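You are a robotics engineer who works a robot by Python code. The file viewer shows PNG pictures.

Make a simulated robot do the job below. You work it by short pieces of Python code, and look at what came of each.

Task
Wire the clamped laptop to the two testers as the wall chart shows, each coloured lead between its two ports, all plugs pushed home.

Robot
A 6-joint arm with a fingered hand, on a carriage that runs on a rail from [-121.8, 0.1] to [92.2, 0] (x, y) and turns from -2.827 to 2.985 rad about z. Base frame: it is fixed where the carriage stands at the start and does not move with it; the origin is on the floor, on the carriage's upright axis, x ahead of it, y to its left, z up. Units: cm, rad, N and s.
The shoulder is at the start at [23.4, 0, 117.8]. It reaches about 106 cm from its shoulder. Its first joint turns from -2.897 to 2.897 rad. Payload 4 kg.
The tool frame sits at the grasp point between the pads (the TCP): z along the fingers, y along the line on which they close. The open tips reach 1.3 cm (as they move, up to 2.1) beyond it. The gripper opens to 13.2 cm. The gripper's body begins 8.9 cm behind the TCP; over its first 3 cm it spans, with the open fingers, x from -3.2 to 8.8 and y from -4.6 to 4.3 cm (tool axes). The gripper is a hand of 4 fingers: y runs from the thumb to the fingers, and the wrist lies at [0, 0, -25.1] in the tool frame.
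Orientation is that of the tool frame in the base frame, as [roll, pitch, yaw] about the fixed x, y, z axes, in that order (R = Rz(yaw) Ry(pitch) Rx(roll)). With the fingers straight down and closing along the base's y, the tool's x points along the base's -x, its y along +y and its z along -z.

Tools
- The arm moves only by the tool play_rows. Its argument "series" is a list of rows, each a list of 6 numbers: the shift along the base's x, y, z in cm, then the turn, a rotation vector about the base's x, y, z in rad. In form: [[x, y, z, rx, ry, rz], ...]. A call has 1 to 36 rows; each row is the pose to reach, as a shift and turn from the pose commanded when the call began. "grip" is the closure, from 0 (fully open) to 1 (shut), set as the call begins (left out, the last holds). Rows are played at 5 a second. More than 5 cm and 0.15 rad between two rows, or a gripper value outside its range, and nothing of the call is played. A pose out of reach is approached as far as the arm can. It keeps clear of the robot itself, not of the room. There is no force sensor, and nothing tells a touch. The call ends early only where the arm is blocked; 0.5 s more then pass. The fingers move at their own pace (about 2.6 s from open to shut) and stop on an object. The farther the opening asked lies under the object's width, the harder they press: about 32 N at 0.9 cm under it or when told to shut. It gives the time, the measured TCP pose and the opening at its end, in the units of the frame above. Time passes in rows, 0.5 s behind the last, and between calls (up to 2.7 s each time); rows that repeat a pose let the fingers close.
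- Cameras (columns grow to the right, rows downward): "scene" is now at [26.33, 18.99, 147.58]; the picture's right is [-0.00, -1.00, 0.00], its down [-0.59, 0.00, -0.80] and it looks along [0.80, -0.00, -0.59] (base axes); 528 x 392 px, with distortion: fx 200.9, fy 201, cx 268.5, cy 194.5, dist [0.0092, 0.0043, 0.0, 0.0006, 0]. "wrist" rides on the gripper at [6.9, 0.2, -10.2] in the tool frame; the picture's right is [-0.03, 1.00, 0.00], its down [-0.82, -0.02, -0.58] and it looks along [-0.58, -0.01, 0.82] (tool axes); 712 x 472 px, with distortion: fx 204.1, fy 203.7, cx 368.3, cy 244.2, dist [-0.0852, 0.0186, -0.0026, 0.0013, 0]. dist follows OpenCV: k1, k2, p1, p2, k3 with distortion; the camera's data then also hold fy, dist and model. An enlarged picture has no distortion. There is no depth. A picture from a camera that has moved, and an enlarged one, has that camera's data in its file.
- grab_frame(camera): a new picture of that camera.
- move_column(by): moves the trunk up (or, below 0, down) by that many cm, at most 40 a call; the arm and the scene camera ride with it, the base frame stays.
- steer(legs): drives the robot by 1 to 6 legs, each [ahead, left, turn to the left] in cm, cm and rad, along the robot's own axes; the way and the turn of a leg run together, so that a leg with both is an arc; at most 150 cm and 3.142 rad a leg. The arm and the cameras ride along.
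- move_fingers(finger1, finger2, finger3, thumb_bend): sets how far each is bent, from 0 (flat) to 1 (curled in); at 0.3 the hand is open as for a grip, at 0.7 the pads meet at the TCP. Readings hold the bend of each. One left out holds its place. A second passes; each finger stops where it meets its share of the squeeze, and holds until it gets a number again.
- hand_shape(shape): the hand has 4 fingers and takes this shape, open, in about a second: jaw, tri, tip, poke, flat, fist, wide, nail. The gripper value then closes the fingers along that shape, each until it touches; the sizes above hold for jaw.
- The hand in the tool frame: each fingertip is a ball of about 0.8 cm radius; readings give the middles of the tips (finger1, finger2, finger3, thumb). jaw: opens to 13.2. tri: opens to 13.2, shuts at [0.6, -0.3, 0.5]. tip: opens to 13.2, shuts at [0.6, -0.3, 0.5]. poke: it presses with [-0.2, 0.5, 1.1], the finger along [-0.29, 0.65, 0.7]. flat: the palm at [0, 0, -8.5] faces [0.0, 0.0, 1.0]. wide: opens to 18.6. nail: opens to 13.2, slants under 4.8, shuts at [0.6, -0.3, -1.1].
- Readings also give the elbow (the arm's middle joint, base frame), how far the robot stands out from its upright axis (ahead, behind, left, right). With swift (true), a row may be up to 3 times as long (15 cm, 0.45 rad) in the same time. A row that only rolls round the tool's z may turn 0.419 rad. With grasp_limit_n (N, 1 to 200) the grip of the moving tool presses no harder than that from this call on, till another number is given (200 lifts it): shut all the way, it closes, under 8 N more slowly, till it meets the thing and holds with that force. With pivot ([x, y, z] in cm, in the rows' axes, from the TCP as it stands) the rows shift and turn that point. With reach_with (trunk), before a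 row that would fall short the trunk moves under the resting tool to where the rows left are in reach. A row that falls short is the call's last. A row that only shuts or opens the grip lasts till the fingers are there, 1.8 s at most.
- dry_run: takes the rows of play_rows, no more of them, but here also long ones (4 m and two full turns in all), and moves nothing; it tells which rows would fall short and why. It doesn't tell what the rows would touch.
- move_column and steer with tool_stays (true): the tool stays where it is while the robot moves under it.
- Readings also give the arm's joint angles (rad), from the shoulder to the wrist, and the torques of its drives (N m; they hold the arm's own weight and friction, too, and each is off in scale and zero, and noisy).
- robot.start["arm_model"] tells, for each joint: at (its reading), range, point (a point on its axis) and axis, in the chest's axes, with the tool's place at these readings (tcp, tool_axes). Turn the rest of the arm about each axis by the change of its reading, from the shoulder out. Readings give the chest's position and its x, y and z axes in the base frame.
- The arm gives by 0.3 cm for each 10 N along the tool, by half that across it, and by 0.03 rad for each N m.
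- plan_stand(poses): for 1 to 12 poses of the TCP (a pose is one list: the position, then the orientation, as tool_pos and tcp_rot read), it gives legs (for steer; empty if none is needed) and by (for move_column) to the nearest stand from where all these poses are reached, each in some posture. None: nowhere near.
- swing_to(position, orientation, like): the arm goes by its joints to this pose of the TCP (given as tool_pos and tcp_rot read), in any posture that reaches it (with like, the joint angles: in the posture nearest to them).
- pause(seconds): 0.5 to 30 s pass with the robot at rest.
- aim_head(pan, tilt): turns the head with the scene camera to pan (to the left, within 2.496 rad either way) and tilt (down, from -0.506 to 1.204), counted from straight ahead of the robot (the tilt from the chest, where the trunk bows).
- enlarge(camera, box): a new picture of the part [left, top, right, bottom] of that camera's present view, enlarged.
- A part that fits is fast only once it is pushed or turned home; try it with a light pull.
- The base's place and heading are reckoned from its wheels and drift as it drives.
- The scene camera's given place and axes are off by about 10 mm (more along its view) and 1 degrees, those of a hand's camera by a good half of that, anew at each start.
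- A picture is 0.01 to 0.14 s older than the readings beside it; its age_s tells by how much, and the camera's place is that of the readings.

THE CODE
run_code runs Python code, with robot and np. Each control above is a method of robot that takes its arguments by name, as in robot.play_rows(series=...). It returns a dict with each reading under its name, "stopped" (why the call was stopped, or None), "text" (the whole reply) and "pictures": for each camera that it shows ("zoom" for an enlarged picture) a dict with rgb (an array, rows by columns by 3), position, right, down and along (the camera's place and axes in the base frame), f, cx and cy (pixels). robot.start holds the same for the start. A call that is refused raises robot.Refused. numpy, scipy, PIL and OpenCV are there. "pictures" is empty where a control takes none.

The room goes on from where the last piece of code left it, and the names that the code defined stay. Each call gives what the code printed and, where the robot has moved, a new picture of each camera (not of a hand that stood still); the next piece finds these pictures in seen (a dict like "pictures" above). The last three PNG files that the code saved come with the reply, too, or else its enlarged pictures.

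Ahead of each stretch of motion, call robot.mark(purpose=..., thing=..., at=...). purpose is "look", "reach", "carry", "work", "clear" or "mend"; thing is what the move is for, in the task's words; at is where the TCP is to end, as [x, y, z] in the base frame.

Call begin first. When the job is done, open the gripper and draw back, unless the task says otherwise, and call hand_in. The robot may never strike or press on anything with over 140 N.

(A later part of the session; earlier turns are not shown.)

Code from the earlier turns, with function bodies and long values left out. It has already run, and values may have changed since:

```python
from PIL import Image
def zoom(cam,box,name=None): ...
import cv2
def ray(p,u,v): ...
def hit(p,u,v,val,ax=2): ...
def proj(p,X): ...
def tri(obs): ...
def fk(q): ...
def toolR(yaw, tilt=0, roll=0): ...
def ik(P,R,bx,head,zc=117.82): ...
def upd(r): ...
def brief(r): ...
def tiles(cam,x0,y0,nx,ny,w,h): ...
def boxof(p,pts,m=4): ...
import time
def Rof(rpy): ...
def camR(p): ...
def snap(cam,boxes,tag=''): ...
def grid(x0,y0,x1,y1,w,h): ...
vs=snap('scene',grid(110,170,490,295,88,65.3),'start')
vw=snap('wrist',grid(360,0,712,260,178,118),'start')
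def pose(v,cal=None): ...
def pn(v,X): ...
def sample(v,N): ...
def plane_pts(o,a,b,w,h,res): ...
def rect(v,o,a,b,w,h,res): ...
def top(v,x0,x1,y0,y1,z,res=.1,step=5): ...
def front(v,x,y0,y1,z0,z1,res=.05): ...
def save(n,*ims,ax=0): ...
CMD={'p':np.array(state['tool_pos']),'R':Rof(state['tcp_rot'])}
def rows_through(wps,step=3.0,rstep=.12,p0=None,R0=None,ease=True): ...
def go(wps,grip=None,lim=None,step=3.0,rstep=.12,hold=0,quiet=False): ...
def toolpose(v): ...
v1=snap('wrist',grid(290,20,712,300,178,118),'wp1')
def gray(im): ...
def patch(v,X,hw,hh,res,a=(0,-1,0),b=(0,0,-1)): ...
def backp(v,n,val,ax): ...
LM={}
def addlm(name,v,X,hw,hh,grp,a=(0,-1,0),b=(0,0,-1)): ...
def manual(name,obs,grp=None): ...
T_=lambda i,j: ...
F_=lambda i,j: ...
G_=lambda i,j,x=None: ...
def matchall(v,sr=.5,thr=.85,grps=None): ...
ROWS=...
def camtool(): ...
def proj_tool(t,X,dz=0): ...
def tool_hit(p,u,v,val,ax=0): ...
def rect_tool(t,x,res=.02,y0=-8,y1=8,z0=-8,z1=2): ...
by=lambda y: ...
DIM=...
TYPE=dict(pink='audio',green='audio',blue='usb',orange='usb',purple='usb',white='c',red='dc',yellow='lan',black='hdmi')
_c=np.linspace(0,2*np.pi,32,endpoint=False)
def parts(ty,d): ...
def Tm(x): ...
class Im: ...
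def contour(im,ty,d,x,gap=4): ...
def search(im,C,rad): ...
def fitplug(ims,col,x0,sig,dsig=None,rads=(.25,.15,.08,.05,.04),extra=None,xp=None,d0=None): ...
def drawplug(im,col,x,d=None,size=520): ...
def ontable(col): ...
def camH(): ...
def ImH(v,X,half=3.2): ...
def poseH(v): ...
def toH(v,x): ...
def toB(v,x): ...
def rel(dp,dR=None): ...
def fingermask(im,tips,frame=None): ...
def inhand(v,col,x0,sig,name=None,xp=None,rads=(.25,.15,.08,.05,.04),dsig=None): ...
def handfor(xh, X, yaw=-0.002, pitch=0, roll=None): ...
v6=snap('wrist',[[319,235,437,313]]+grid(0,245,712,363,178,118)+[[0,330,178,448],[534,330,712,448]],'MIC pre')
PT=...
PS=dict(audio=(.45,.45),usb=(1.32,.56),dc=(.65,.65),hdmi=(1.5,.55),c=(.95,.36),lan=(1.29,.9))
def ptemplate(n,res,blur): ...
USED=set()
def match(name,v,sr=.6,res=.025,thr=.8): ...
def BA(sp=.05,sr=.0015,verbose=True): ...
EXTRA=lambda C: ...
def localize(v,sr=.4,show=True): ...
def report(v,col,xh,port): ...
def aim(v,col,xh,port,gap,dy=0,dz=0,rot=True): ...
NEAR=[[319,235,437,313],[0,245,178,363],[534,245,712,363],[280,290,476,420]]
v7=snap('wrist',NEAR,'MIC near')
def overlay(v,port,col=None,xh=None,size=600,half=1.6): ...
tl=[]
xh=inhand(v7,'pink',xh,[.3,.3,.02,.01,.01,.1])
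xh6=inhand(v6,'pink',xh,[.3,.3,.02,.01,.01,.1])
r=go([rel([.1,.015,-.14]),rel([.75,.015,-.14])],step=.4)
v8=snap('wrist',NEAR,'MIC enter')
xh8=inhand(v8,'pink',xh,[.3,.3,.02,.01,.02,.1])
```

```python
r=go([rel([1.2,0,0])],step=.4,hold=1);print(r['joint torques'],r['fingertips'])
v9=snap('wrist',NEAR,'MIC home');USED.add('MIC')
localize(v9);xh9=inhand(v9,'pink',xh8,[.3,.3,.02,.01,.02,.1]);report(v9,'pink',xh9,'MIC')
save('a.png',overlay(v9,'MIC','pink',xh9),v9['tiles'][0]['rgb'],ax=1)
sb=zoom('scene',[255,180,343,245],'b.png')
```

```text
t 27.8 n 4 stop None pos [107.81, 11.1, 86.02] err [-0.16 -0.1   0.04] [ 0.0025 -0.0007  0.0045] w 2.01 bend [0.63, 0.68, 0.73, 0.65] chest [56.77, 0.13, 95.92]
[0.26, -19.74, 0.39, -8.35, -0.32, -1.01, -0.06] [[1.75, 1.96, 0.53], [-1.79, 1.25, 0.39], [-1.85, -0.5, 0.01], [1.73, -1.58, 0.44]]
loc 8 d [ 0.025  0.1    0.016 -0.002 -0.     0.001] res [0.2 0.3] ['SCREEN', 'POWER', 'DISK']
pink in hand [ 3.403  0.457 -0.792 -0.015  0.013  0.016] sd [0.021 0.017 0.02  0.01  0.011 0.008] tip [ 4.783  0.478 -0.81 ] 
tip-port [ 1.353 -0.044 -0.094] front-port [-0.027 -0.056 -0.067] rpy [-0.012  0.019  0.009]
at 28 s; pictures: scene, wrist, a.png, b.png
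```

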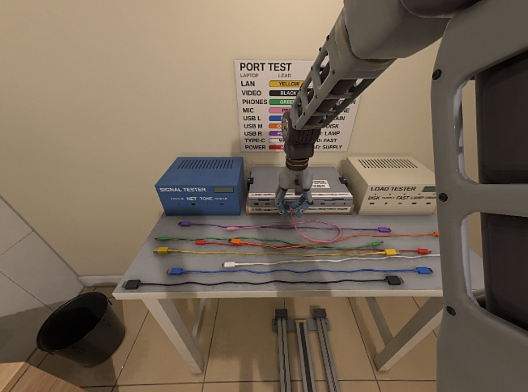

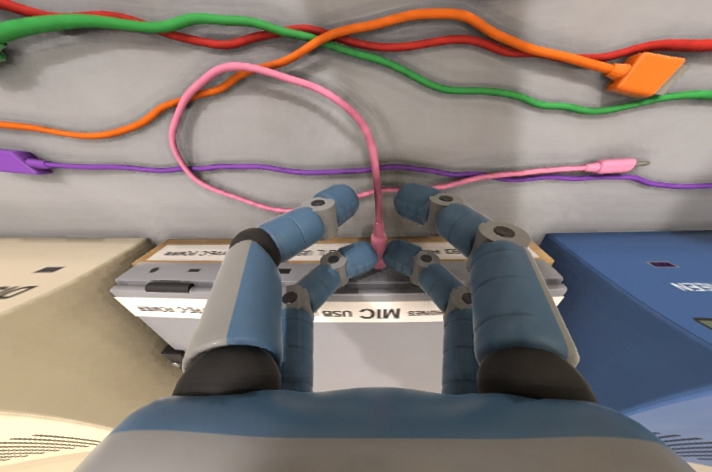

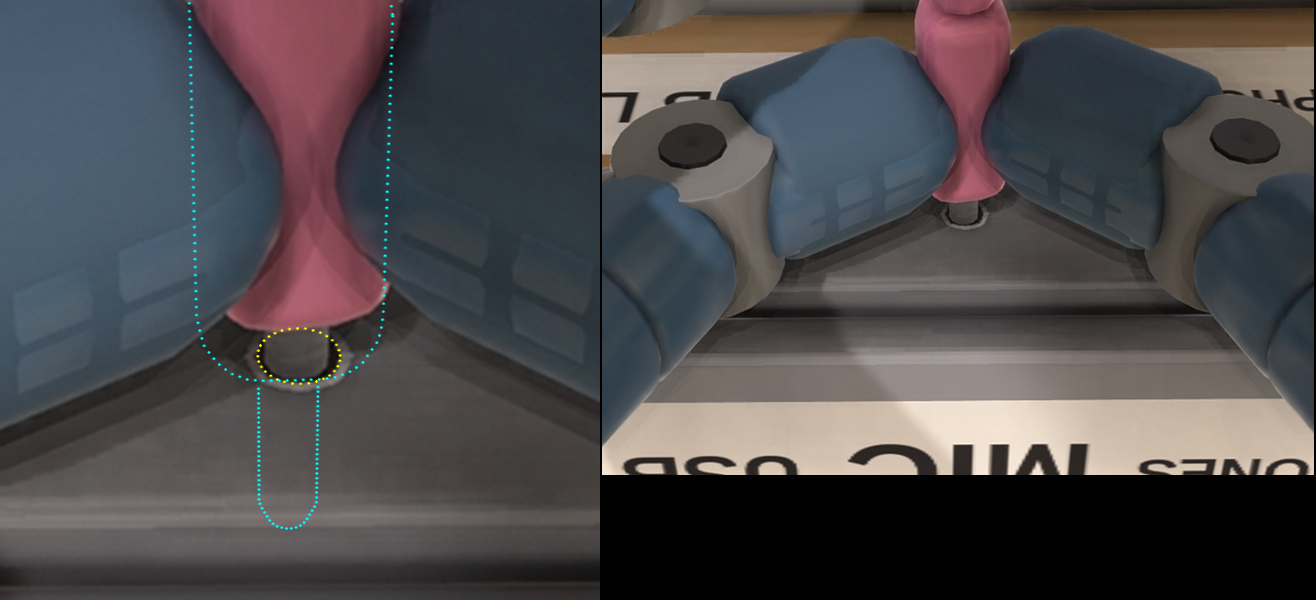

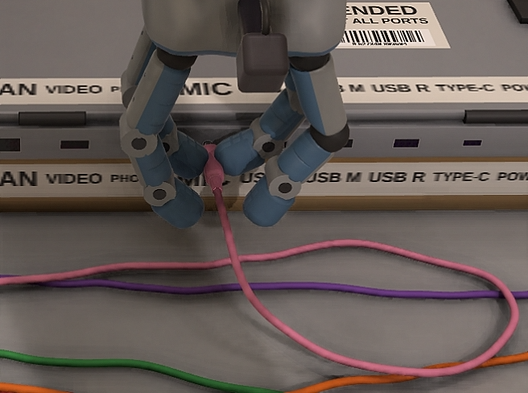

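```python
robot.mark(purpose='mend',thing='pink lead, plug in MIC',at=[107.9,11.55,85.7])
r=robot.move_fingers(finger2=by(2.1),finger3=by(1.6));brief(r)
r=go([rel([-.75,.48,-.42])],step=.6)
r=robot.move_fingers(finger2=.72,finger3=.72);brief(r);print(r['fingertips'])
v10=snap('wrist',NEAR,'MIC regrip');localize(v10)
x0=toH(v10,np.r_[LM['MIC']['X']+[-.42,0,0],0,0,0]);xh10=inhand(v10,'pink',x0,[.3,.1,.03,.01,.02,.03]);report(v10,'pink',xh10,'MIC')
save('a.png',overlay(v10,'MIC','pink',xh10),v10['tiles'][0]['rgb'],ax=1)
```

```text
t 28.9 stop None pos [107.89, 11.02, 85.9] rot [3.141, -0.007, 3.136] w 2.02 bend [0.63, 0.62, 0.65, 0.65] chest [56.78, 0.13, 95.92]
t 29.8 n 2 stop None pos [107.16, 11.68, 85.61] err [-0.06 -0.    0.05] [ 0.0035 -0.0017  0.0035] w 2.02 bend [0.63, 0.62, 0.65, 0.65] chest [56.78, 0.13, 95.92]
t 30.9 stop None pos [107.16, 11.65, 85.61] rot [3.141, -0.007, 3.132] w 2.01 bend [0.63, 0.69, 0.69, 0.65] chest [56.78, 0.13, 95.92]
[[1.75, 1.96, 0.53], [-1.85, 1.01, 0.49], [-1.78, -1.01, 0.52], [1.73, -1.58, 0.44]]
loc 10 d [-0.09   0.103  0.049 -0.001  0.     0.001] res [0.2 0.4] ['SCREEN', 'POWER', 'DISK']
pink in hand [ 3.523  0.033 -0.372 -0.004  0.002 -0.018] sd [0.029 0.004 0.027 0.01  0.018 0.005] tip [ 4.903  0.009 -0.374] 
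tip-port [0.852 0.023 0.004] front-port [-0.528  0.061  0.009] rpy [-0.002  0.004 -0.027]
at 31 s; pictures: scene, wrist, a.png
```

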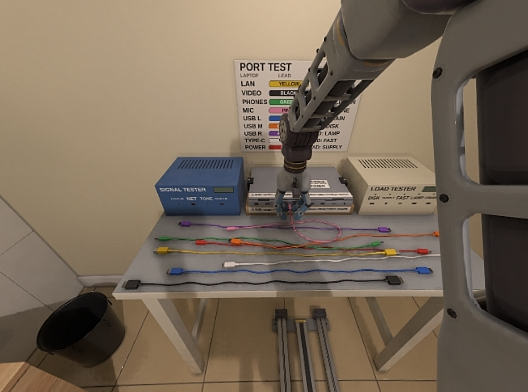

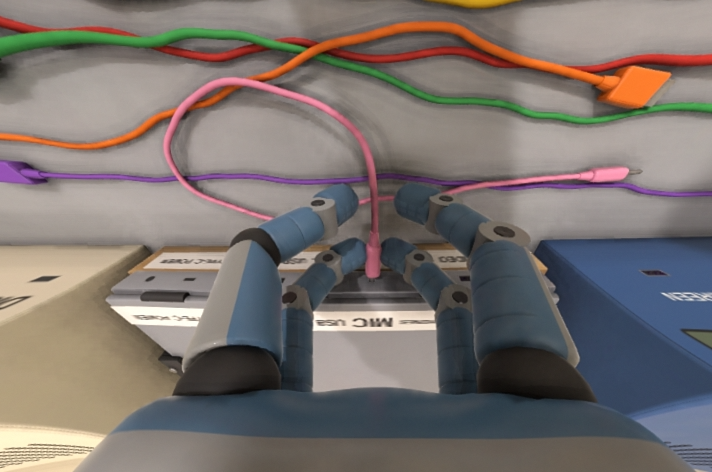

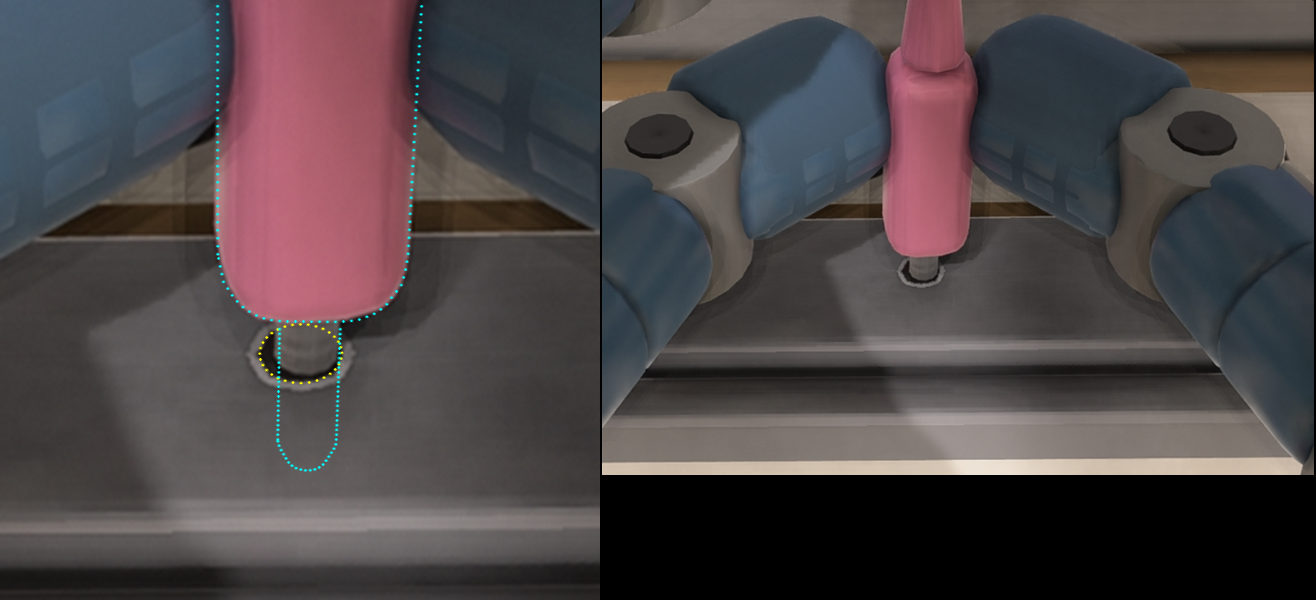

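```python
robot.mark(purpose='work',thing='pink lead, plug into MIC',at=[107.9,11.55,85.6])
r=go([rel([.8,-.08,0])],step=.3,hold=1);print(r['joint torques'],r['fingertips'])
v11=snap('wrist',NEAR,'MIC home2');localize(v11)
xh11=inhand(v11,'pink',xh10,[.3,.1,.03,.01,.02,.03]);report(v11,'pink',xh11,'MIC')
save('a.png',overlay(v11,'MIC','pink',xh11),v11['tiles'][0]['rgb'],ax=1)
```

```text
t 31.9 n 4 stop None pos [107.55, 11.73, 85.45] err [-0.47  0.13 -0.11] [-0.0004  0.0054  0.0015] w 2.01 bend [0.63, 0.69, 0.69, 0.65] chest [56.74, 0.13, 95.93]
[0.75, -20.78, 0.11, -12.18, -0.47, -3.08, -0.12] [[1.75, 1.96, 0.53], [-1.85, 1.01, 0.49], [-1.79, -1.04, 0.48], [1.73, -1.58, 0.44]]
loc 9 d [-0.103  0.137  0.033 -0.003 -0.001  0.   ] res [0.2 0.5] ['SCREEN', 'POWER', 'DISK']
pink in hand [ 3.4    0.048 -0.36  -0.006 -0.001 -0.001] sd [0.029 0.004 0.028 0.01  0.019 0.006] tip [ 4.78   0.046 -0.359] 
tip-port [ 0.989  0.01  -0.079] front-port [-0.391  0.024 -0.066] rpy [-0.004  0.01  -0.01 ]
at 32 s; pictures: scene, wrist, a.png
```

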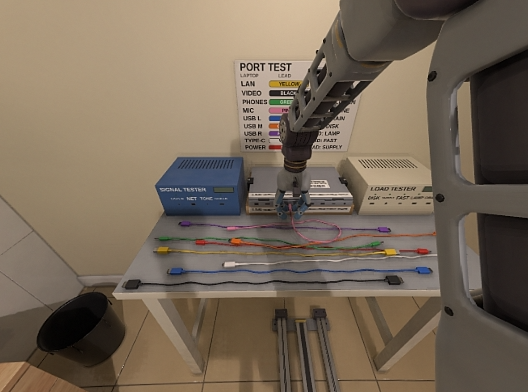

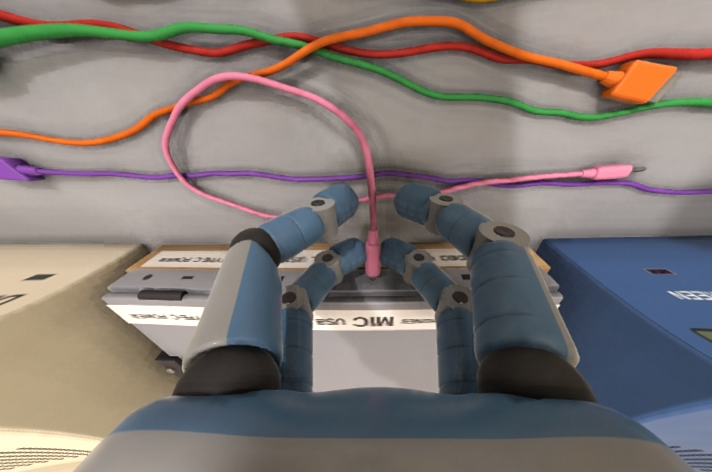

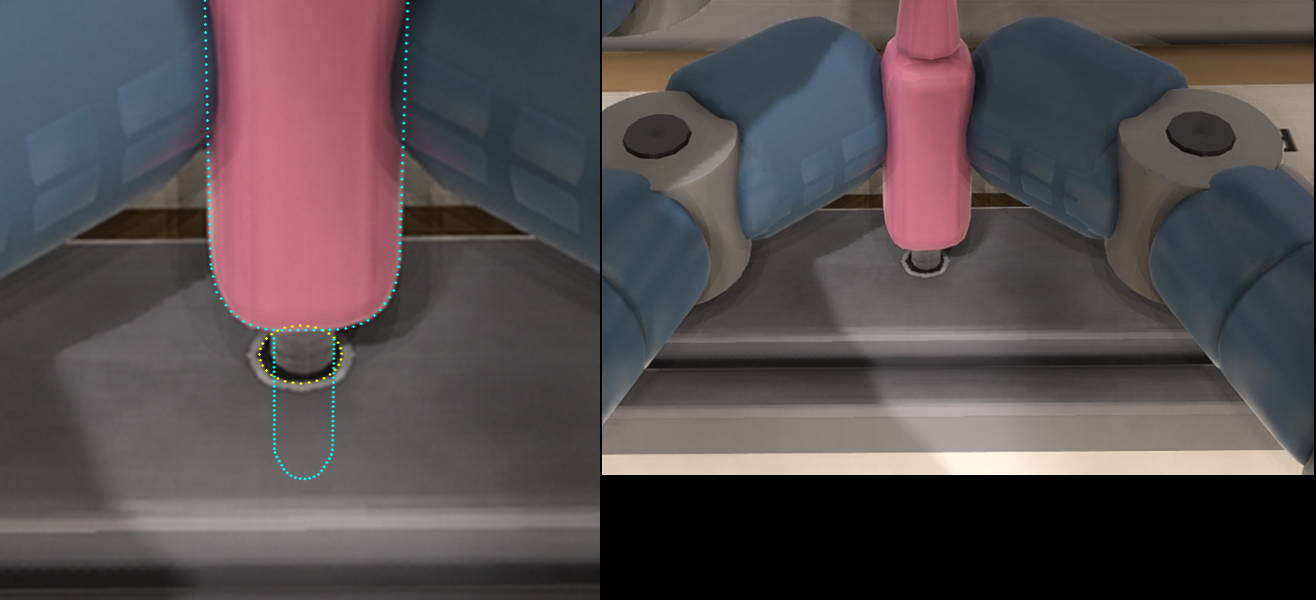

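```python
r=go([rel([.45,0,.1])],step=.15,hold=1);print(r['joint torques'],r['fingertips'])
v12=snap('wrist',NEAR,'MIC home3');localize(v12)
xh12=inhand(v12,'pink',xh11,[.3,.1,.03,.01,.02,.03]);report(v12,'pink',xh12,'MIC')
save('a.png',overlay(v12,'MIC','pink',xh12),v12['tiles'][0]['rgb'],ax=1)
```

```text
t 32.9 n 5 stop None pos [108.08, 11.69, 85.65] err [-0.39  0.09 -0.01] [-0.0004  0.0074  0.0015] w 2.01 bend [0.63, 0.69, 0.68, 0.65] chest [56.76, 0.13, 95.93]
[0.13, -21.3, 0.25, -12.47, -0.37, -3.06, -0.07] [[1.75, 1.96, 0.53], [-1.85, 1.01, 0.49], [-1.79, -1.04, 0.48], [1.73, -1.58, 0.44]]
loc 9 d [-0.053  0.088 -0.028 -0.003 -0.002 -0.   ] res [0.2 0.7] ['SCREEN', 'POWER', 'DISK']
pink in hand [ 3.255  0.027 -0.364 -0.007 -0.003  0.005] sd [0.027 0.005 0.025 0.01  0.014 0.004] tip [ 4.635  0.034 -0.36 ] 
tip-port [1.368 0.01  0.02 ] front-port [-0.011  0.016  0.034] rpy [-0.005  0.01  -0.005]
at 33 s; pictures: scene, wrist, a.png
```

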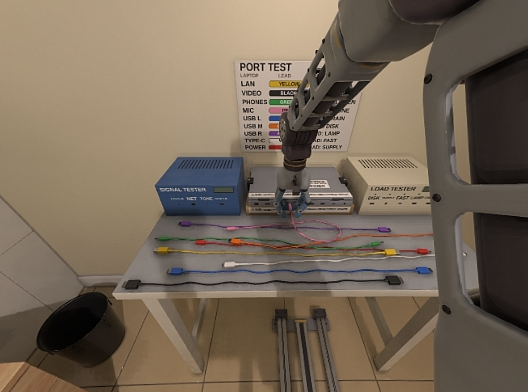

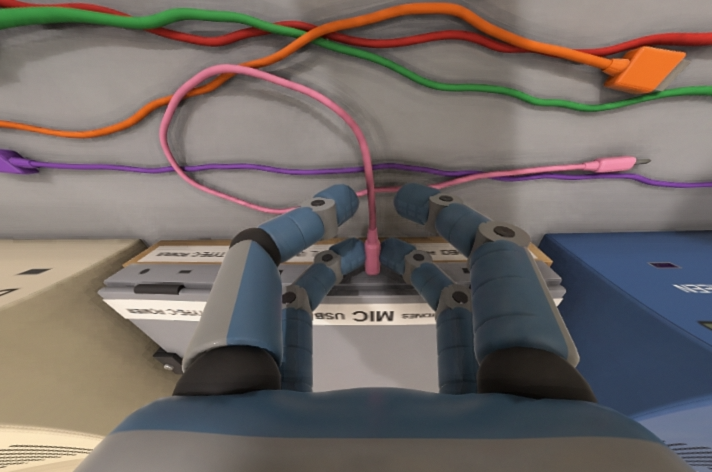

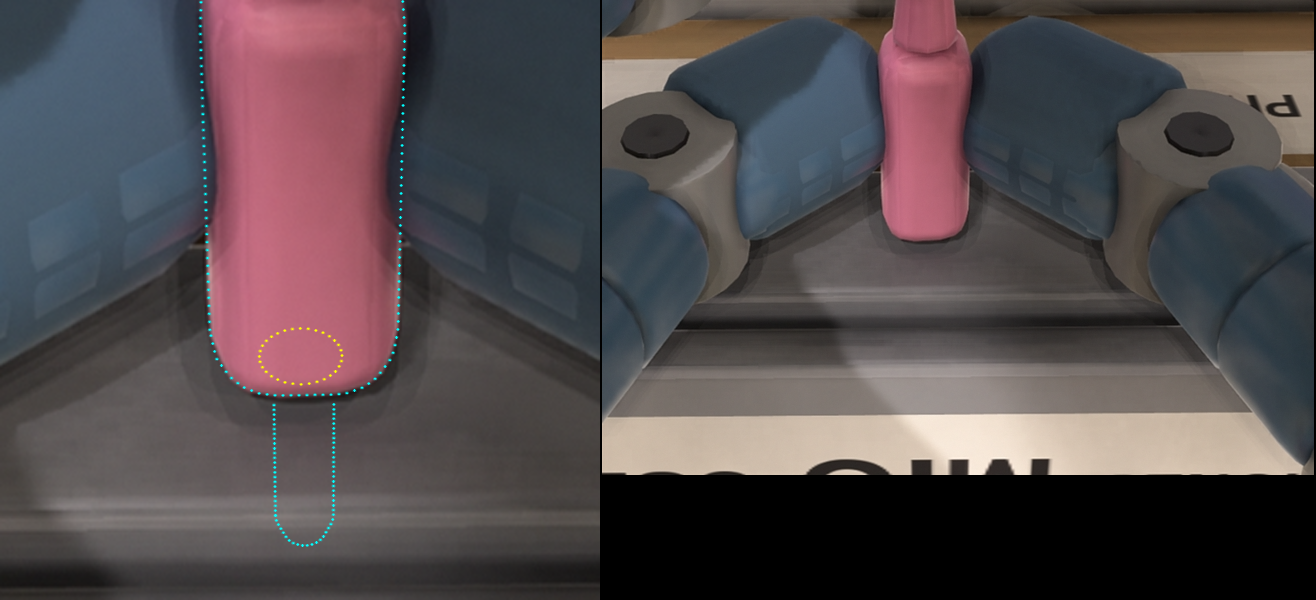

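```python
r=go([rel([-.62,0,0])],step=.32,hold=1);print(r['joint torques'],r['fingertips'])
v13=snap('wrist',NEAR[:1]+NEAR[3:],'MIC pull');localize(v13)
xh13=inhand(v13,'pink',xh12,[.3,.1,.03,.01,.02,.03]);report(v13,'pink',xh13,'MIC')
save('a.png',overlay(v13,'MIC','pink',xh13),v13['tiles'][0]['rgb'],ax=1)
fb=zoom('wrist',[150,150,600,450])
save('b.png',rect_tool(fb,1.8,z0=-9))
```

```text
t 33.6 n 3 stop None pos [107.84, 11.74, 85.55] err [-0.01  0.14 -0.11] [ 0.0015 -0.0027  0.0015] w 2.01 bend [0.63, 0.69, 0.68, 0.65] chest [56.8, 0.12, 95.91]
[-1.93, -21.0, 0.13, -6.86, 0.21, -0.1, -0.08] [[1.75, 1.96, 0.53], [-1.85, 1.01, 0.49], [-1.79, -1.04, 0.48], [1.73, -1.58, 0.44]]
loc 4 d [-0.054  0.144  0.007 -0.002 -0.001  0.   ] res [0.4 0.7] []
pink in hand [ 3.382  0.013 -0.37  -0.008 -0.001  0.006] sd [0.028 0.005 0.025 0.01  0.013 0.005] tip [ 4.762  0.02  -0.369] 
tip-port [1.317 0.017 0.078] front-port [-0.063  0.023  0.083] rpy [-0.005  0.004 -0.004]
at 34 s; pictures: scene, wrist, a.png, b.png
```

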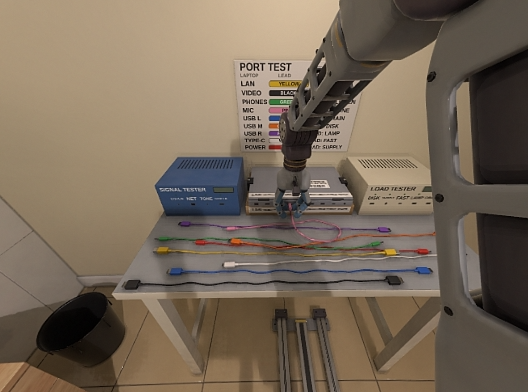

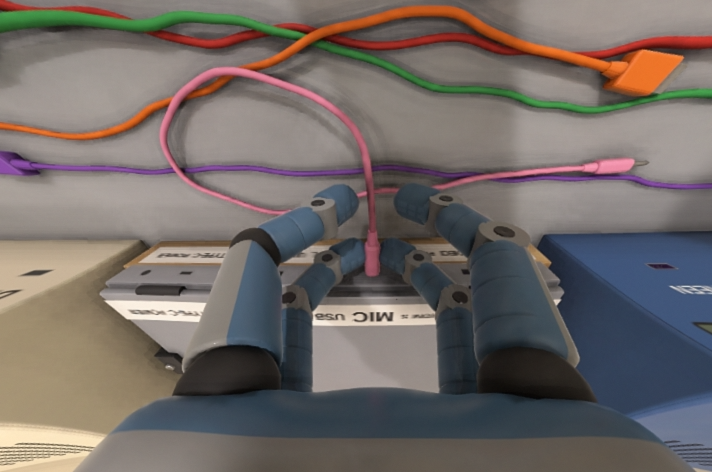

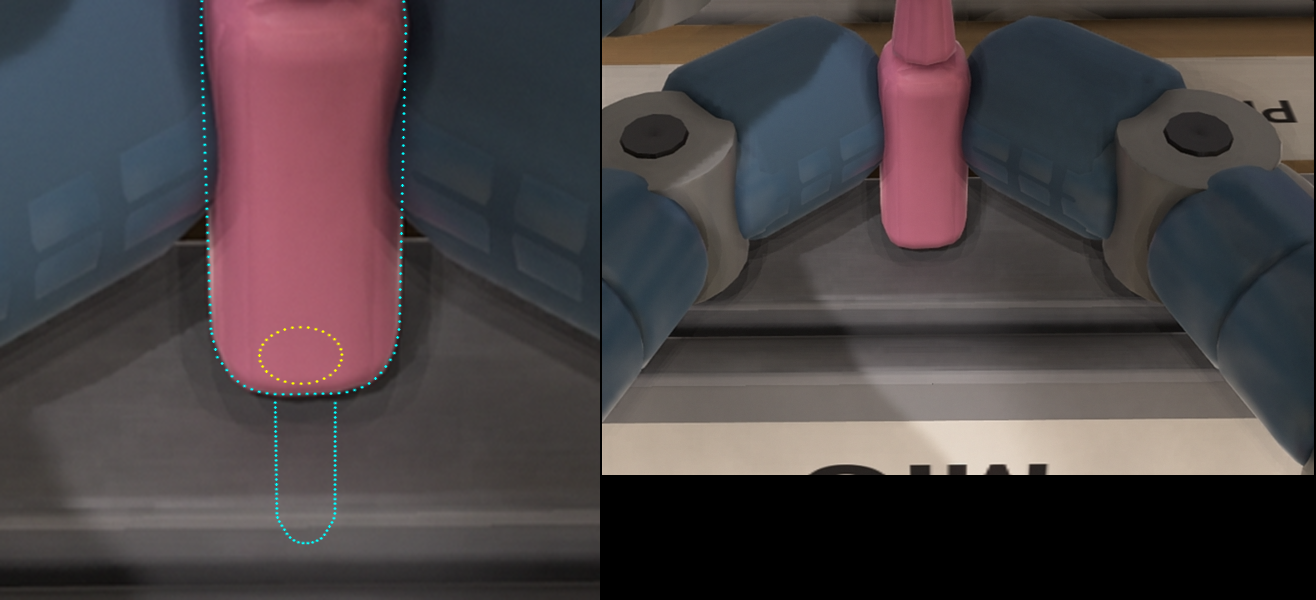

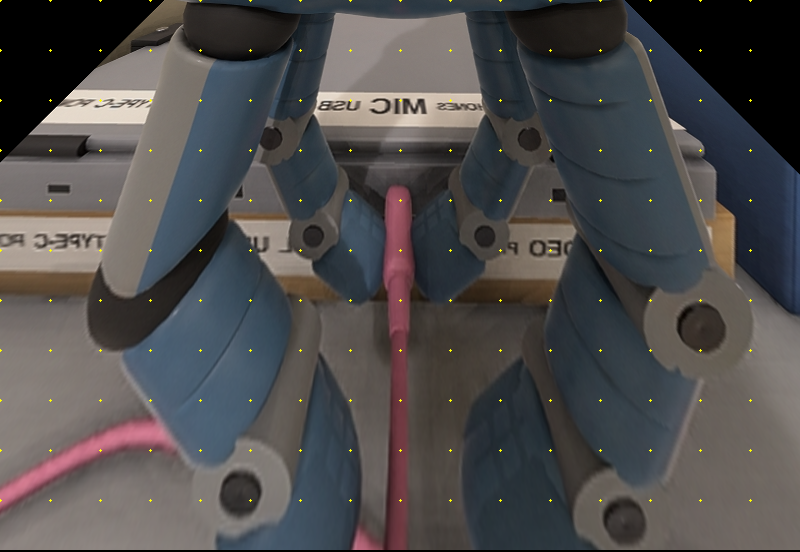

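```python
r=go([rel([-.2,0,0])],step=.32,hold=0);print(r['joint torques'])
v14=snap('wrist',NEAR[:1]+NEAR[3:],'MIC pull');localize(v14)
xh14=inhand(v14,'pink',xh13,[.3,.1,.03,.01,.02,.03]);report(v14,'pink',xh14,'MIC')
def sceneview(boxes=None,tag='scene'):
    v=snap('scene',boxes or grid(110,170,490,295,88,65.3),tag);return v
def sloc(v,show=True):
    # the scene camera against the marks on the faces
    localize(v,sr=.6,show=show)
s1=sceneview(grid(125,180,290,262,88,65.3));sloc(s1)
ZT=80.15
def ontab(vs_,col,x,y,yaw,name=None,free=False,size=420,sig=(.5,.5,.05,.02,.02,.2)):
    d=DIM[TYPE[col]];c=np.array([x,y,ZT+d[2]/2]);fr=c+d[0]/2*np.array([np.cos(yaw),np.sin(yaw),0])
    ims=[Im(v,c+.4*(fr-c),half=3.0) for v in vs_]
    xx,dd,sd=fitplug(ims,col,np.r_[fr,0,0,yaw],sig,[.05,.1,.1,.05,.1,.05,.03] if free else None,rads=(.4,.25,.15,.08,.06))
    print(col,'front',xx.round(3),'sd',sd[:6].round(2),dd.round(3) if free else '')
    if name: save(name,*[drawplug(i,col,xx,dd,size) for i in ims],ax=1)
    return xx
xpl=ontab([s1],'purple',107.1,45,1.53,'a.png')
save('b.png',top(s1,96,113,18,56,80.65,.04,2))
```

```text
t 34.2 n 1 stop None pos [107.82, 11.72, 85.65] err [ 0.17  0.12 -0.01] [ 0.0005 -0.0037  0.0015] w 2.01 bend [0.63, 0.69, 0.68, 0.65] chest [56.8, 0.13, 95.91]
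[-1.45, -20.51, 0.12, -5.02, 0.31, 0.96, -0.15]
loc 4 d [-0.026  0.094  0.034 -0.001 -0.     0.001] res [0.7 0.7] []
pink in hand [ 3.438  0.012 -0.383 -0.009  0.009  0.002] sd [0.027 0.005 0.025 0.01  0.014 0.005] tip [ 4.818  0.015 -0.395] 
tip-port [1.313 0.011 0.07 ] front-port [-0.067  0.024  0.085] rpy [-0.008  0.011 -0.009]
loc 37 d [-0.022 -0.003 -0.008  0.     0.001  0.   ] res [0.5 2.7] ['LISTEN', 'NET', 'TONE', 'SCREEN', 'LAN', 'VIDEO']
purple front [107.168  46.202  80.644   0.002   0.019   1.525] sd [0.05 0.03 0.05 0.02 0.01 0.02]
at 34 s; pictures: scene, wrist, a.png, b.png
```

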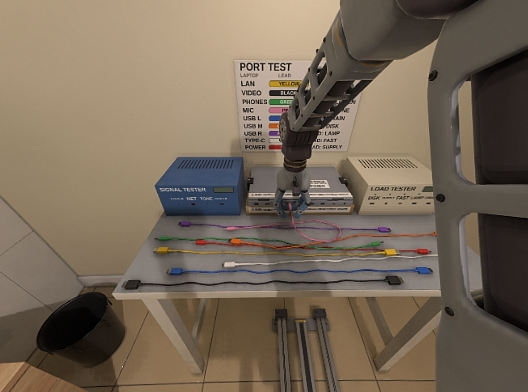

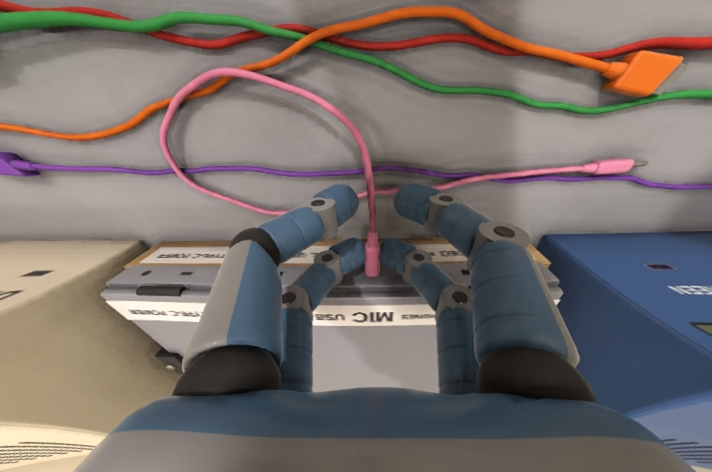

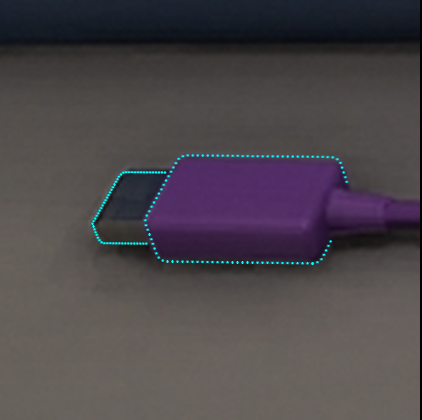

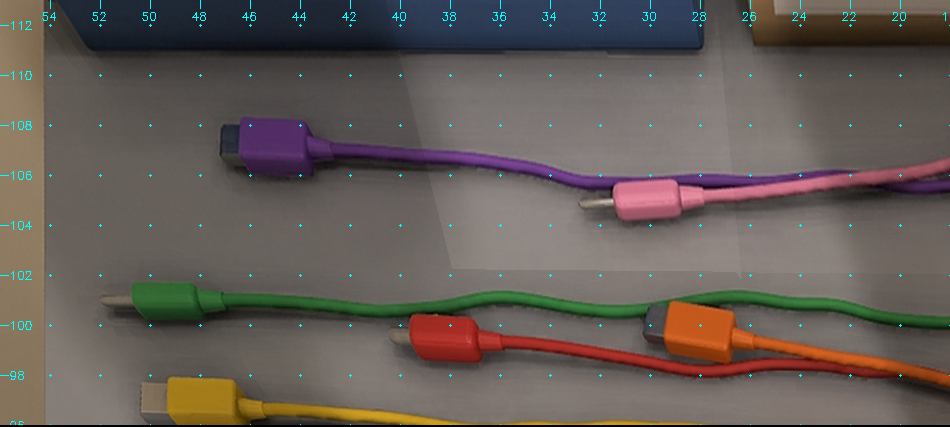

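```python
xp=ontab([s1],'pink',105.0,30.1,1.62,'b.png')
gy=lambda y:1-(2*(y-.8))/13.19
def grasp_pose(xb,z,back=1.7,side=0,yaw=None):
    yaw=xb[5] if yaw is None else yaw
    u=np.array([np.cos(xb[5]),np.sin(xb[5]),0]);uh=np.array([np.cos(yaw),np.sin(yaw),0]);l=np.array([-uh[1],uh[0],0])
    p=np.array(xb[:3])-u*back-uh*1.8+l*side;p[2]=z;return p,toolR(yaw)
robot.mark(purpose='clear',thing='pink lead, plug in MIC',at=[106.5,11.6,89.5])
r=go([rel([.15,0,0]),rel([.15,0,0])],grip=gy(1.7),quiet=True)
pg,Rg=grasp_pose(xp,84.3)
robot.mark(purpose='reach',thing='pink lead, left plug',at=pg.round(1).tolist())
r=go([(CMD['p']+[-.6,0,2.5],CMD['R'],1.5),([105.5,14,90.5],toolR(.3)),([104.3,22,90],toolR(1.1)),(pg+[-.2,-.7,3],Rg),(pg,Rg,1.6)],rstep=.14)
PICK=[[300,175,450,275]]
p1=snap('wrist',PICK+[[0,0,267,177],[0,150,267,327]],'pinkL pre');localize(p1);print(r['fingertips'])
xp2=ontab([p1],'pink',*(xp[:2]-1.33*np.array([np.cos(xp[5]),np.sin(xp[5])])),xp[5]);print(toH(p1,xp2).round(2),poseH(p1)[0]-CMD['p'])
im=Im(p1,xp2[:3],half=3);save('a.png',drawplug(im,'pink',xp2,size=475),p1['tiles'][0]['rgb'],ax=1)
```

```text
pink front [105.016  31.458  80.649  -0.     -0.      1.612] sd [0.05 0.02 0.05 0.02 0.02 0.02] 
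t 39.1 n 17 stop None pos [105.21, 27.93, 84.39] err [ 0.05 -0.03  0.09] [-0.      0.0006  0.004 ] w 1.79 bend [0.65, 0.65, 0.65, 0.65] chest [56.78, 0.13, 95.92]
loc 6 d [-0.19   0.037  0.122  0.002 -0.001 -0.004] res [ 4.6 10.9] ['LAN']
[[1.79, 1.66, 0.56], [-1.77, 1.63, 0.51], [-1.84, -1.68, 0.55], [1.79, -1.72, 0.51]]
pink front [105.052  31.343  80.587  -0.001   0.001   1.638] sd [0.   0.03 0.04 0.02 0.01 0.  ] 
[ 3.32  0.18 -3.64  0.    0.    0.02] [ 0.21361145  0.06919141 -0.07350894]
at 39 s; pictures: scene, wrist, b.png, a.png
```

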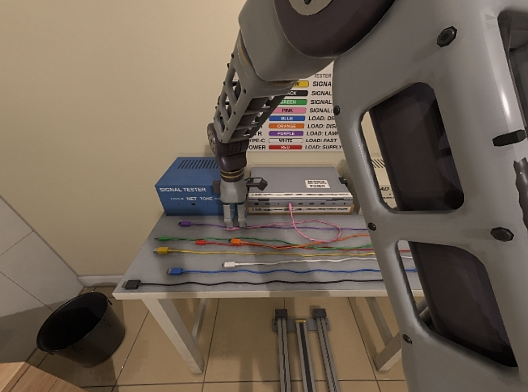

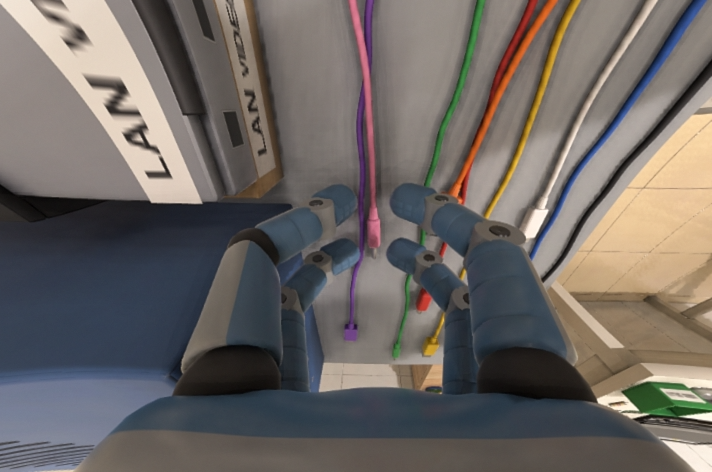

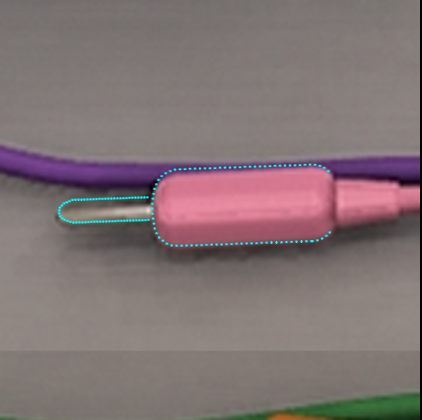

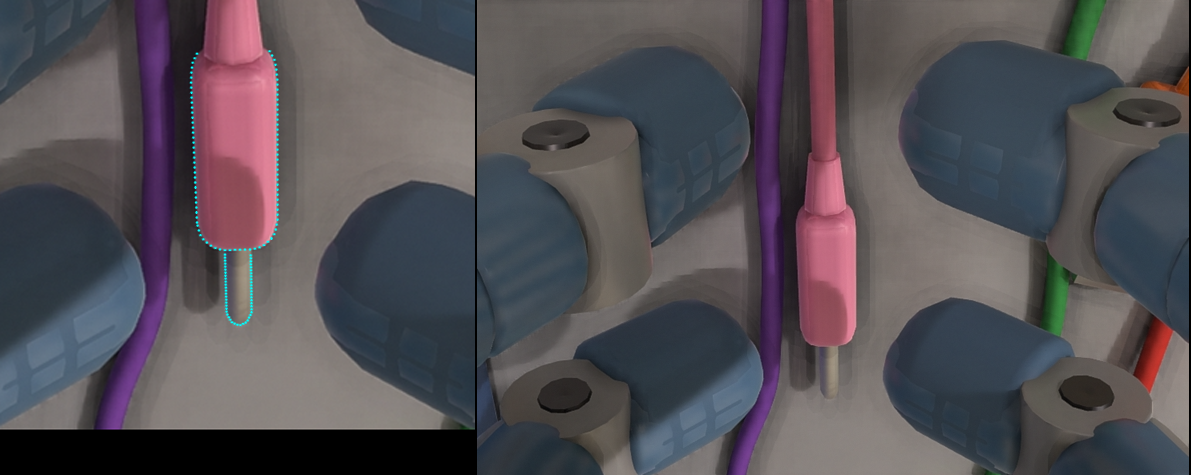

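```python
t=time.time();res=BA();print(time.time()-t)
xp2=ontab([p1],'pink',*(xp[:2]-1.33*np.array([np.cos(xp[5]),np.sin(xp[5])])),xp[5]);h=toH(p1,xp2);print(h.round(2),poseH(p1)[0]-CMD['p'])
print([ (n,v,round(e,1)) for n,v,e in res if v==p1['id']])
```

```text
cost 83.1 obs 363 rms 0.47 med 0.26
wrist [-0.3083  0.372   0.2389  0.0044  0.0029 -0.0165] cam in tool [  6.55  -0.14 -10.25] scene [-0.1819 -0.2717  0.274   0.0127  0.0163  0.0042]
{'load': [111.3671, -0.0011], 'sig': [111.2595, -0.0024], 'lap': [111.3051, -0.0012], 'stand': [111.6142, -0.0011]}
10 MIC home [ 0.0589  0.0095 -0.0033 -0.0004 -0.0002  0.0011] 8
11 MIC regrip [-0.0565  0.0129  0.0277  0.0003  0.0004  0.0004] 10
12 MIC home2 [-0.0694  0.0504  0.0131 -0.0012 -0.0012 -0.    ] 9
13 MIC home3 [-0.0183 -0.001  -0.0472 -0.0011 -0.0016 -0.0004] 9
14 MIC pull [-0.0258  0.0628  0.0081 -0.0008 -0.0004 -0.0002] 4
15 MIC pull [0.0029 0.0118 0.038  0.     0.0003 0.0006] 4
16 scene [-0.016   0.0026 -0.0134  0.0002  0.0004 -0.0001] 37
17 pinkL pre [-0.0061  0.059  -0.0107 -0.0002  0.0001 -0.0007] 6
bad []
3.7175393104553223
pink front [104.897  31.404  80.634  -0.002  -0.003   1.637] sd [0.   0.03 0.04 0.02 0.01 0.  ] 
[ 3.42  0.13 -3.73 -0.   -0.    0.02] [0.01870145 0.02640813 0.06004368]
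[('LAN', 17, np.float64(0.1)), ('st0', 17, np.float64(0.2)), ('st1', 17, np.float64(0.1)), ('st2', 17, np.float64(0.1)), ('tl0', 17, np.float64(0.1)), ('tl1', 17, np.float64(0.0))]
at 39 s; pictures: none, as the robot has not moved
```

```python
def descend(v,xb,z,back=1.7,side=0,yaw=None):
    pg,Rg=grasp_pose(xb,z,back,side,yaw);p,R=poseH(v);off=CMD['p']-p;off[2]=0
    w=pg+off;up=w.copy();up[2]=min(CMD['p'][2],z+1.3)
    return go([(up,Rg,1.5),(w,Rg,.7)])
r=descend(p1,xp2,81.62);print(r['joint torques'],r['fingertips'])
r=robot.move_fingers(finger2=.715,finger3=.715);brief(r);print(r['joint torques'],r['fingertips'])
HB=[[315,205,445,291]]
g1=snap('wrist',HB,'pinkL grip')
x0=toH(g1,xp2);print(x0.round(2));xh=inhand(g1,'pink',x0,[.3,.3,.08,.01,.03,.1])
save('a.png',g1['tiles'][0]['rgb'])
```

```text
t 40.0 n 3 stop None pos [105.06, 27.77, 81.57] err [-0.05 -0.12 -0.05] [ 0.0029  0.0018 -0.0008] w 1.79 bend [0.65, 0.65, 0.65, 0.65] chest [56.78, 0.13, 95.92]
[-1.12, -22.37, 0.23, -6.08, -0.11, -0.21, -0.03] [[1.79, 1.66, 0.56], [-1.77, 1.63, 0.51], [-1.84, -1.68, 0.55], [1.79, -1.72, 0.51]]
t 41.1 stop None pos [105.06, 27.86, 81.62] rot [-3.139, 0.002, -1.509] w 1.9 bend [0.65, 0.69, 0.68, 0.65] chest [56.77, 0.13, 95.92]
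[-0.99, -20.66, 0.17, -5.58, 0.04, -0.05, -0.14] [[1.79, 1.66, 0.56], [-1.84, 0.86, 0.53], [-1.79, -1.18, 0.59], [1.79, -1.72, 0.51]]
[ 3.47 -0.16 -1.03 -0.    0.    0.01]
pink in hand [ 3.515 -0.038 -1.103 -0.005  0.     0.02 ] sd [0.042 0.003 0.045 0.01  0.01  0.002] tip [ 4.895 -0.01  -1.103]
at 41 s; pictures: scene, wrist, a.png
```

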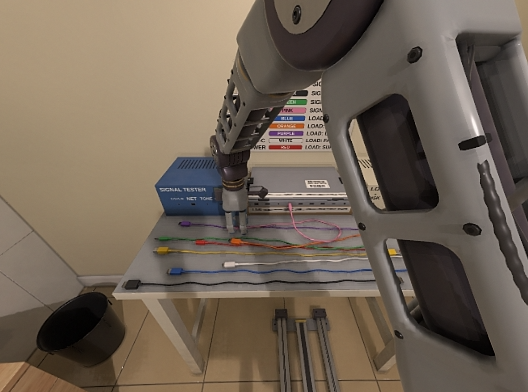

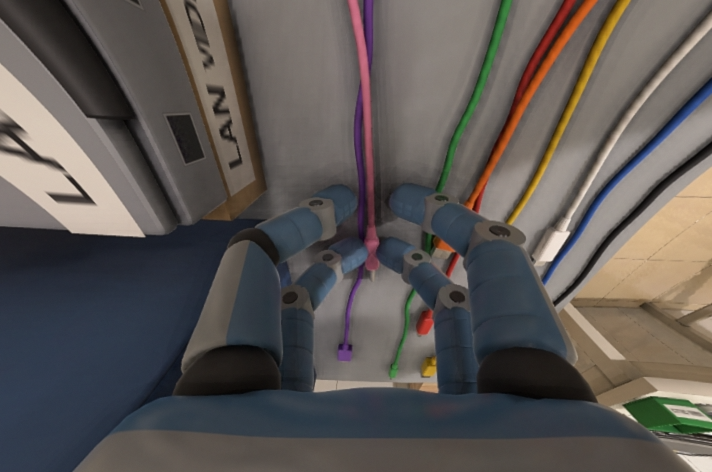

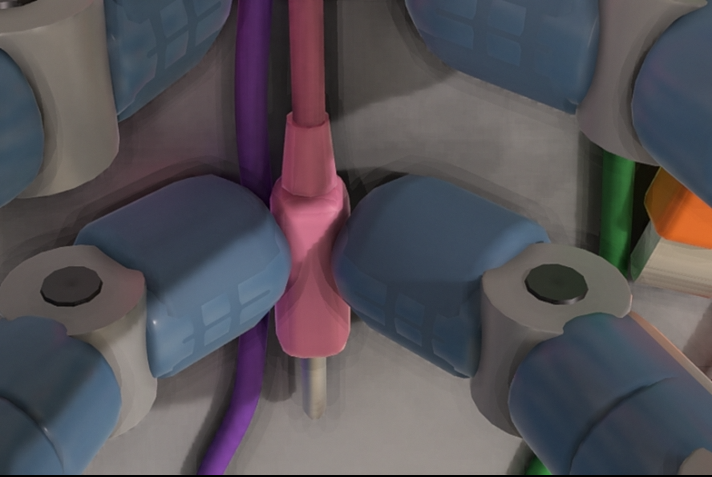

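```python
robot.mark(purpose='carry',thing='pink lead, left plug, to TONE',at=[104.3,38.1,86.8])
r=go([rel([-.1,0,.8]),rel([-.6,0,2.4])],step=.85)
g2=snap('wrist',HB,'pinkL lift');xh=inhand(g2,'pink',xh,[.3,.3,.03,.01,.05,.1]);print(r['fingertips'])
save('a.png',g2['tiles'][0]['rgb'])
```

```text
t 42.1 n 3 stop None pos [104.36, 27.89, 83.97] err [-0.15  0.   -0.05] [ 0.003  -0.0004 -0.0028] w 1.9 bend [0.65, 0.69, 0.68, 0.65] chest [56.78, 0.13, 95.92]
pink in hand [ 3.516 -0.079 -1.106 -0.006 -0.017  0.016] sd [0.028 0.003 0.029 0.01  0.008 0.002] tip [ 4.896 -0.057 -1.082] 
[[1.79, 1.66, 0.56], [-1.84, 0.86, 0.53], [-1.79, -1.18, 0.59], [1.79, -1.72, 0.51]]
at 42 s; pictures: scene, wrist, a.png
```

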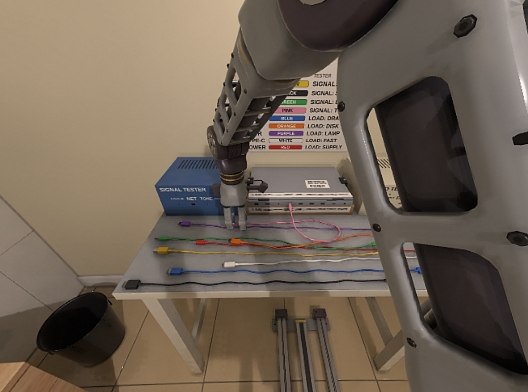

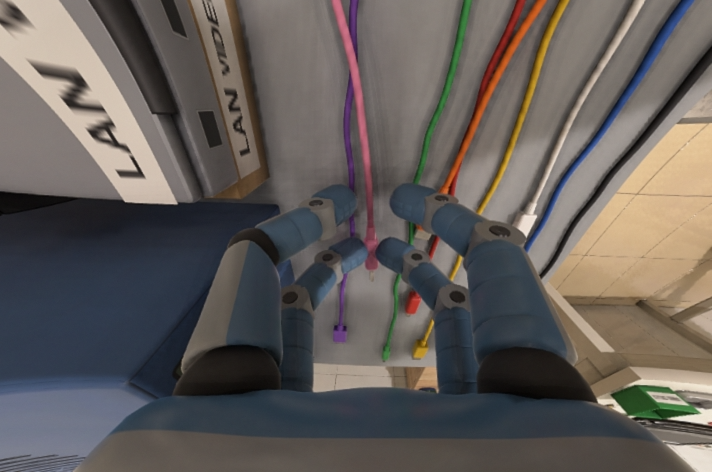

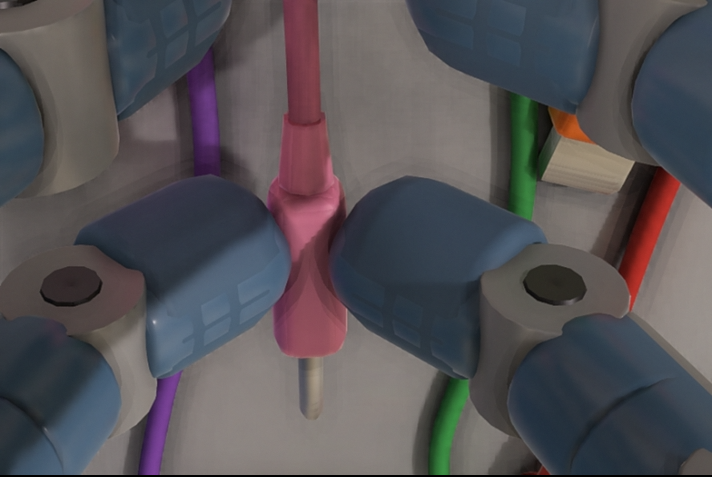

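```python
def prepose(col,xh,port,gap=1.1,dz=0.05):
    ty=TYPE[col];return handfor(xh,LM[port]['X']+[-DIM[ty][4]-gap,0,dz],yaw=.001,roll=None if ty in('audio','dc') else 0)
pe,Re=prepose('pink',xh,'TONE');print(pe)
r=go([([103.3,30.5,86],toolR(1.25)),([102.6,35.5,87],toolR(.5)),(pe+[-1.8,0,.1],Re),(pe,Re,.9)],rstep=.13)
FAR=[[319,235,437,313],[0,215,178,333],[534,215,712,333],[280,290,476,420],[0,320,178,438],[534,320,712,438]]
def look(col,port,xh,tag,boxes=FAR,sig=(.3,.3,.03,.01,.02,.05),ba=False,name='a.png'):
    v=snap('wrist',boxes,port+' '+tag);localize(v)
    if ba: BA(verbose=ba>1)
    x=inhand(v,col,xh,sig);report(v,col,x,port);print('hand-cmd',(poseH(v)[0]-CMD['p']).round(2))
    save(name,overlay(v,port,col,x,size=475,half=2.2),v['tiles'][0]['rgb'],ax=1);return v,x
v,xh=look('pink','TONE',xh,'pre',ba=2)
```

```text
[105.28388047  38.22455196  86.47061095]
t 45.8 n 16 stop None pos [105.2, 38.19, 86.46] err [-0.08 -0.03 -0.01] [-0.0022  0.0058  0.0055] w 1.9 bend [0.65, 0.71, 0.7, 0.65] chest [56.78, 0.13, 95.92]
loc 25 d [-0.096  0.037 -0.001  0.    -0.     0.   ] res [0.8 1.7] ['TONE', 'VIDEO', 'PHONES', 'USBL']
cost 88.7 obs 388 rms 0.48 med 0.27
wrist [-0.3076  0.3791  0.2443  0.0045  0.0029 -0.0164] cam in tool [  6.54  -0.14 -10.25] scene [-0.1691 -0.2652  0.2236  0.0128  0.0159  0.0043]
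{'load': [111.375, -0.0011], 'sig': [111.2819, -0.0023], 'lap': [111.3155, -0.0012], 'stand': [111.6273, -0.0009]}
11 MIC regrip [-0.0458  0.01    0.0286  0.0003  0.0003  0.0004] 10
12 MIC home2 [-0.0588  0.0477  0.0142 -0.0012 -0.0013 -0.    ] 9
13 MIC home3 [-0.0076 -0.0033 -0.0459 -0.0011 -0.0017 -0.0004] 9
14 MIC pull [-0.018   0.0603  0.008  -0.0007 -0.0003 -0.0002] 4
15 MIC pull [0.0108 0.0093 0.0378 0.0001 0.0004 0.0005] 4
16 scene [-0.0188  0.0031 -0.0157  0.0002  0.0004 -0.0001] 37
17 pinkL pre [-0.0126  0.0645 -0.0029 -0.0003 -0.     -0.0009] 6
20 TONE pre [-0.063   0.0199 -0.0158  0.0001 -0.0001  0.0003] 25
bad []
pink in hand [ 3.516 -0.079 -1.106 -0.006 -0.017  0.016] sd [0.3  0.3  0.03 0.01 0.02 0.05] tip [ 4.896 -0.057 -1.082] 
tip-port [-1.125 -0.111 -0.026] front-port [-2.505 -0.118 -0.024] rpy [-0.005  0.001  0.005]
hand-cmd [-0.   -0.1  -0.09]
at 46 s; pictures: scene, wrist, a.png
```

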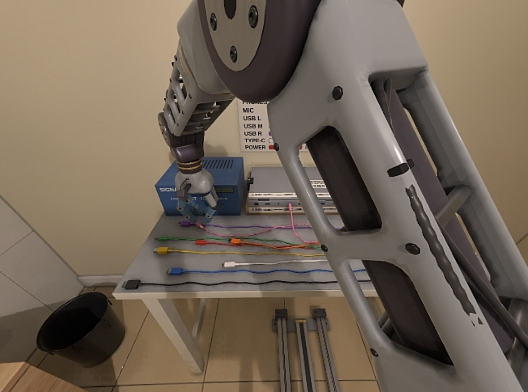

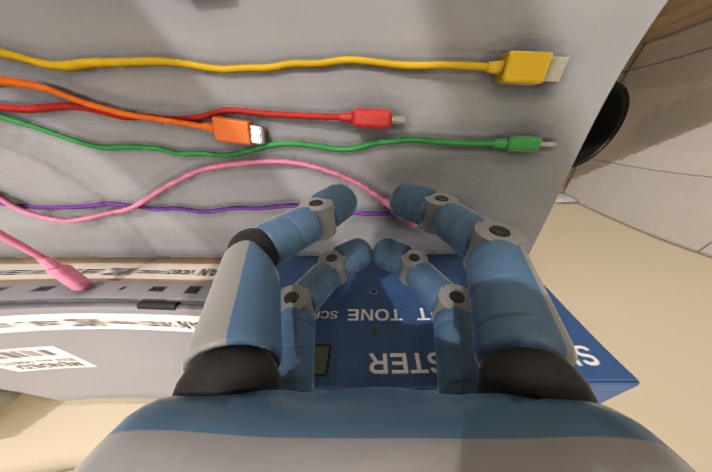

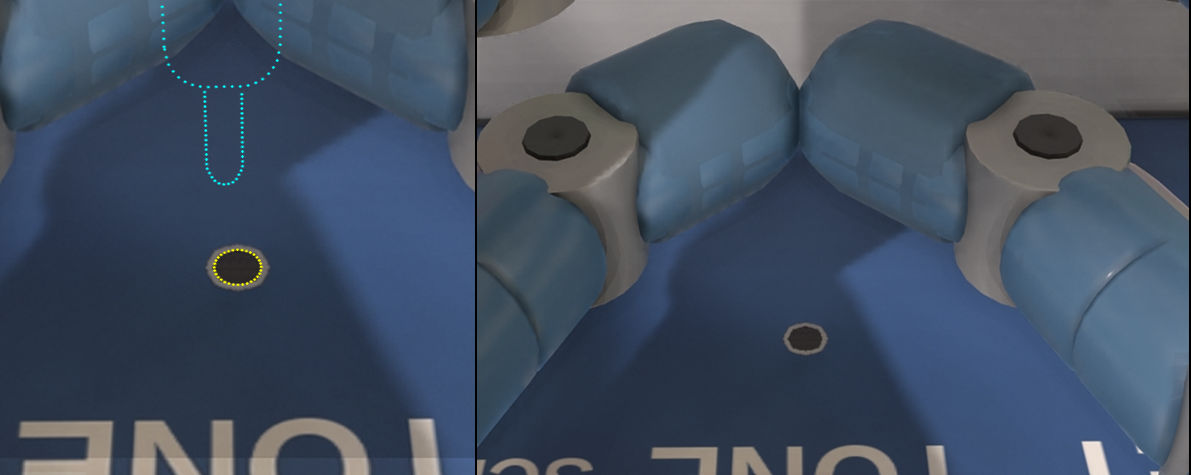

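```python
print(r['fingertips'])
s2=sceneview([[160,180,248,245]]);sloc(s2)
Image.fromarray(s2['tiles'][0]['rgb']).save('a.png')
v['tiles'].append(zoom('wrist',[330,150,508,268]));Image.fromarray(v['tiles'][-1]['rgb']).save('b.png')
save('c.png',top(s2,98,113,28,52,80.65,.03,2),top(v,98,113,28,52,80.65,.03,2))
```

```text
[[1.79, 1.66, 0.56], [-1.81, 0.73, 0.42], [-1.81, -0.84, 0.39], [1.79, -1.72, 0.51]]
loc 7 d [ 0.002 -0.002 -0.005  0.    -0.    -0.   ] res [0.3 0.5] ['SCREEN']
at 46 s; pictures: a.png, b.png, c.png
```

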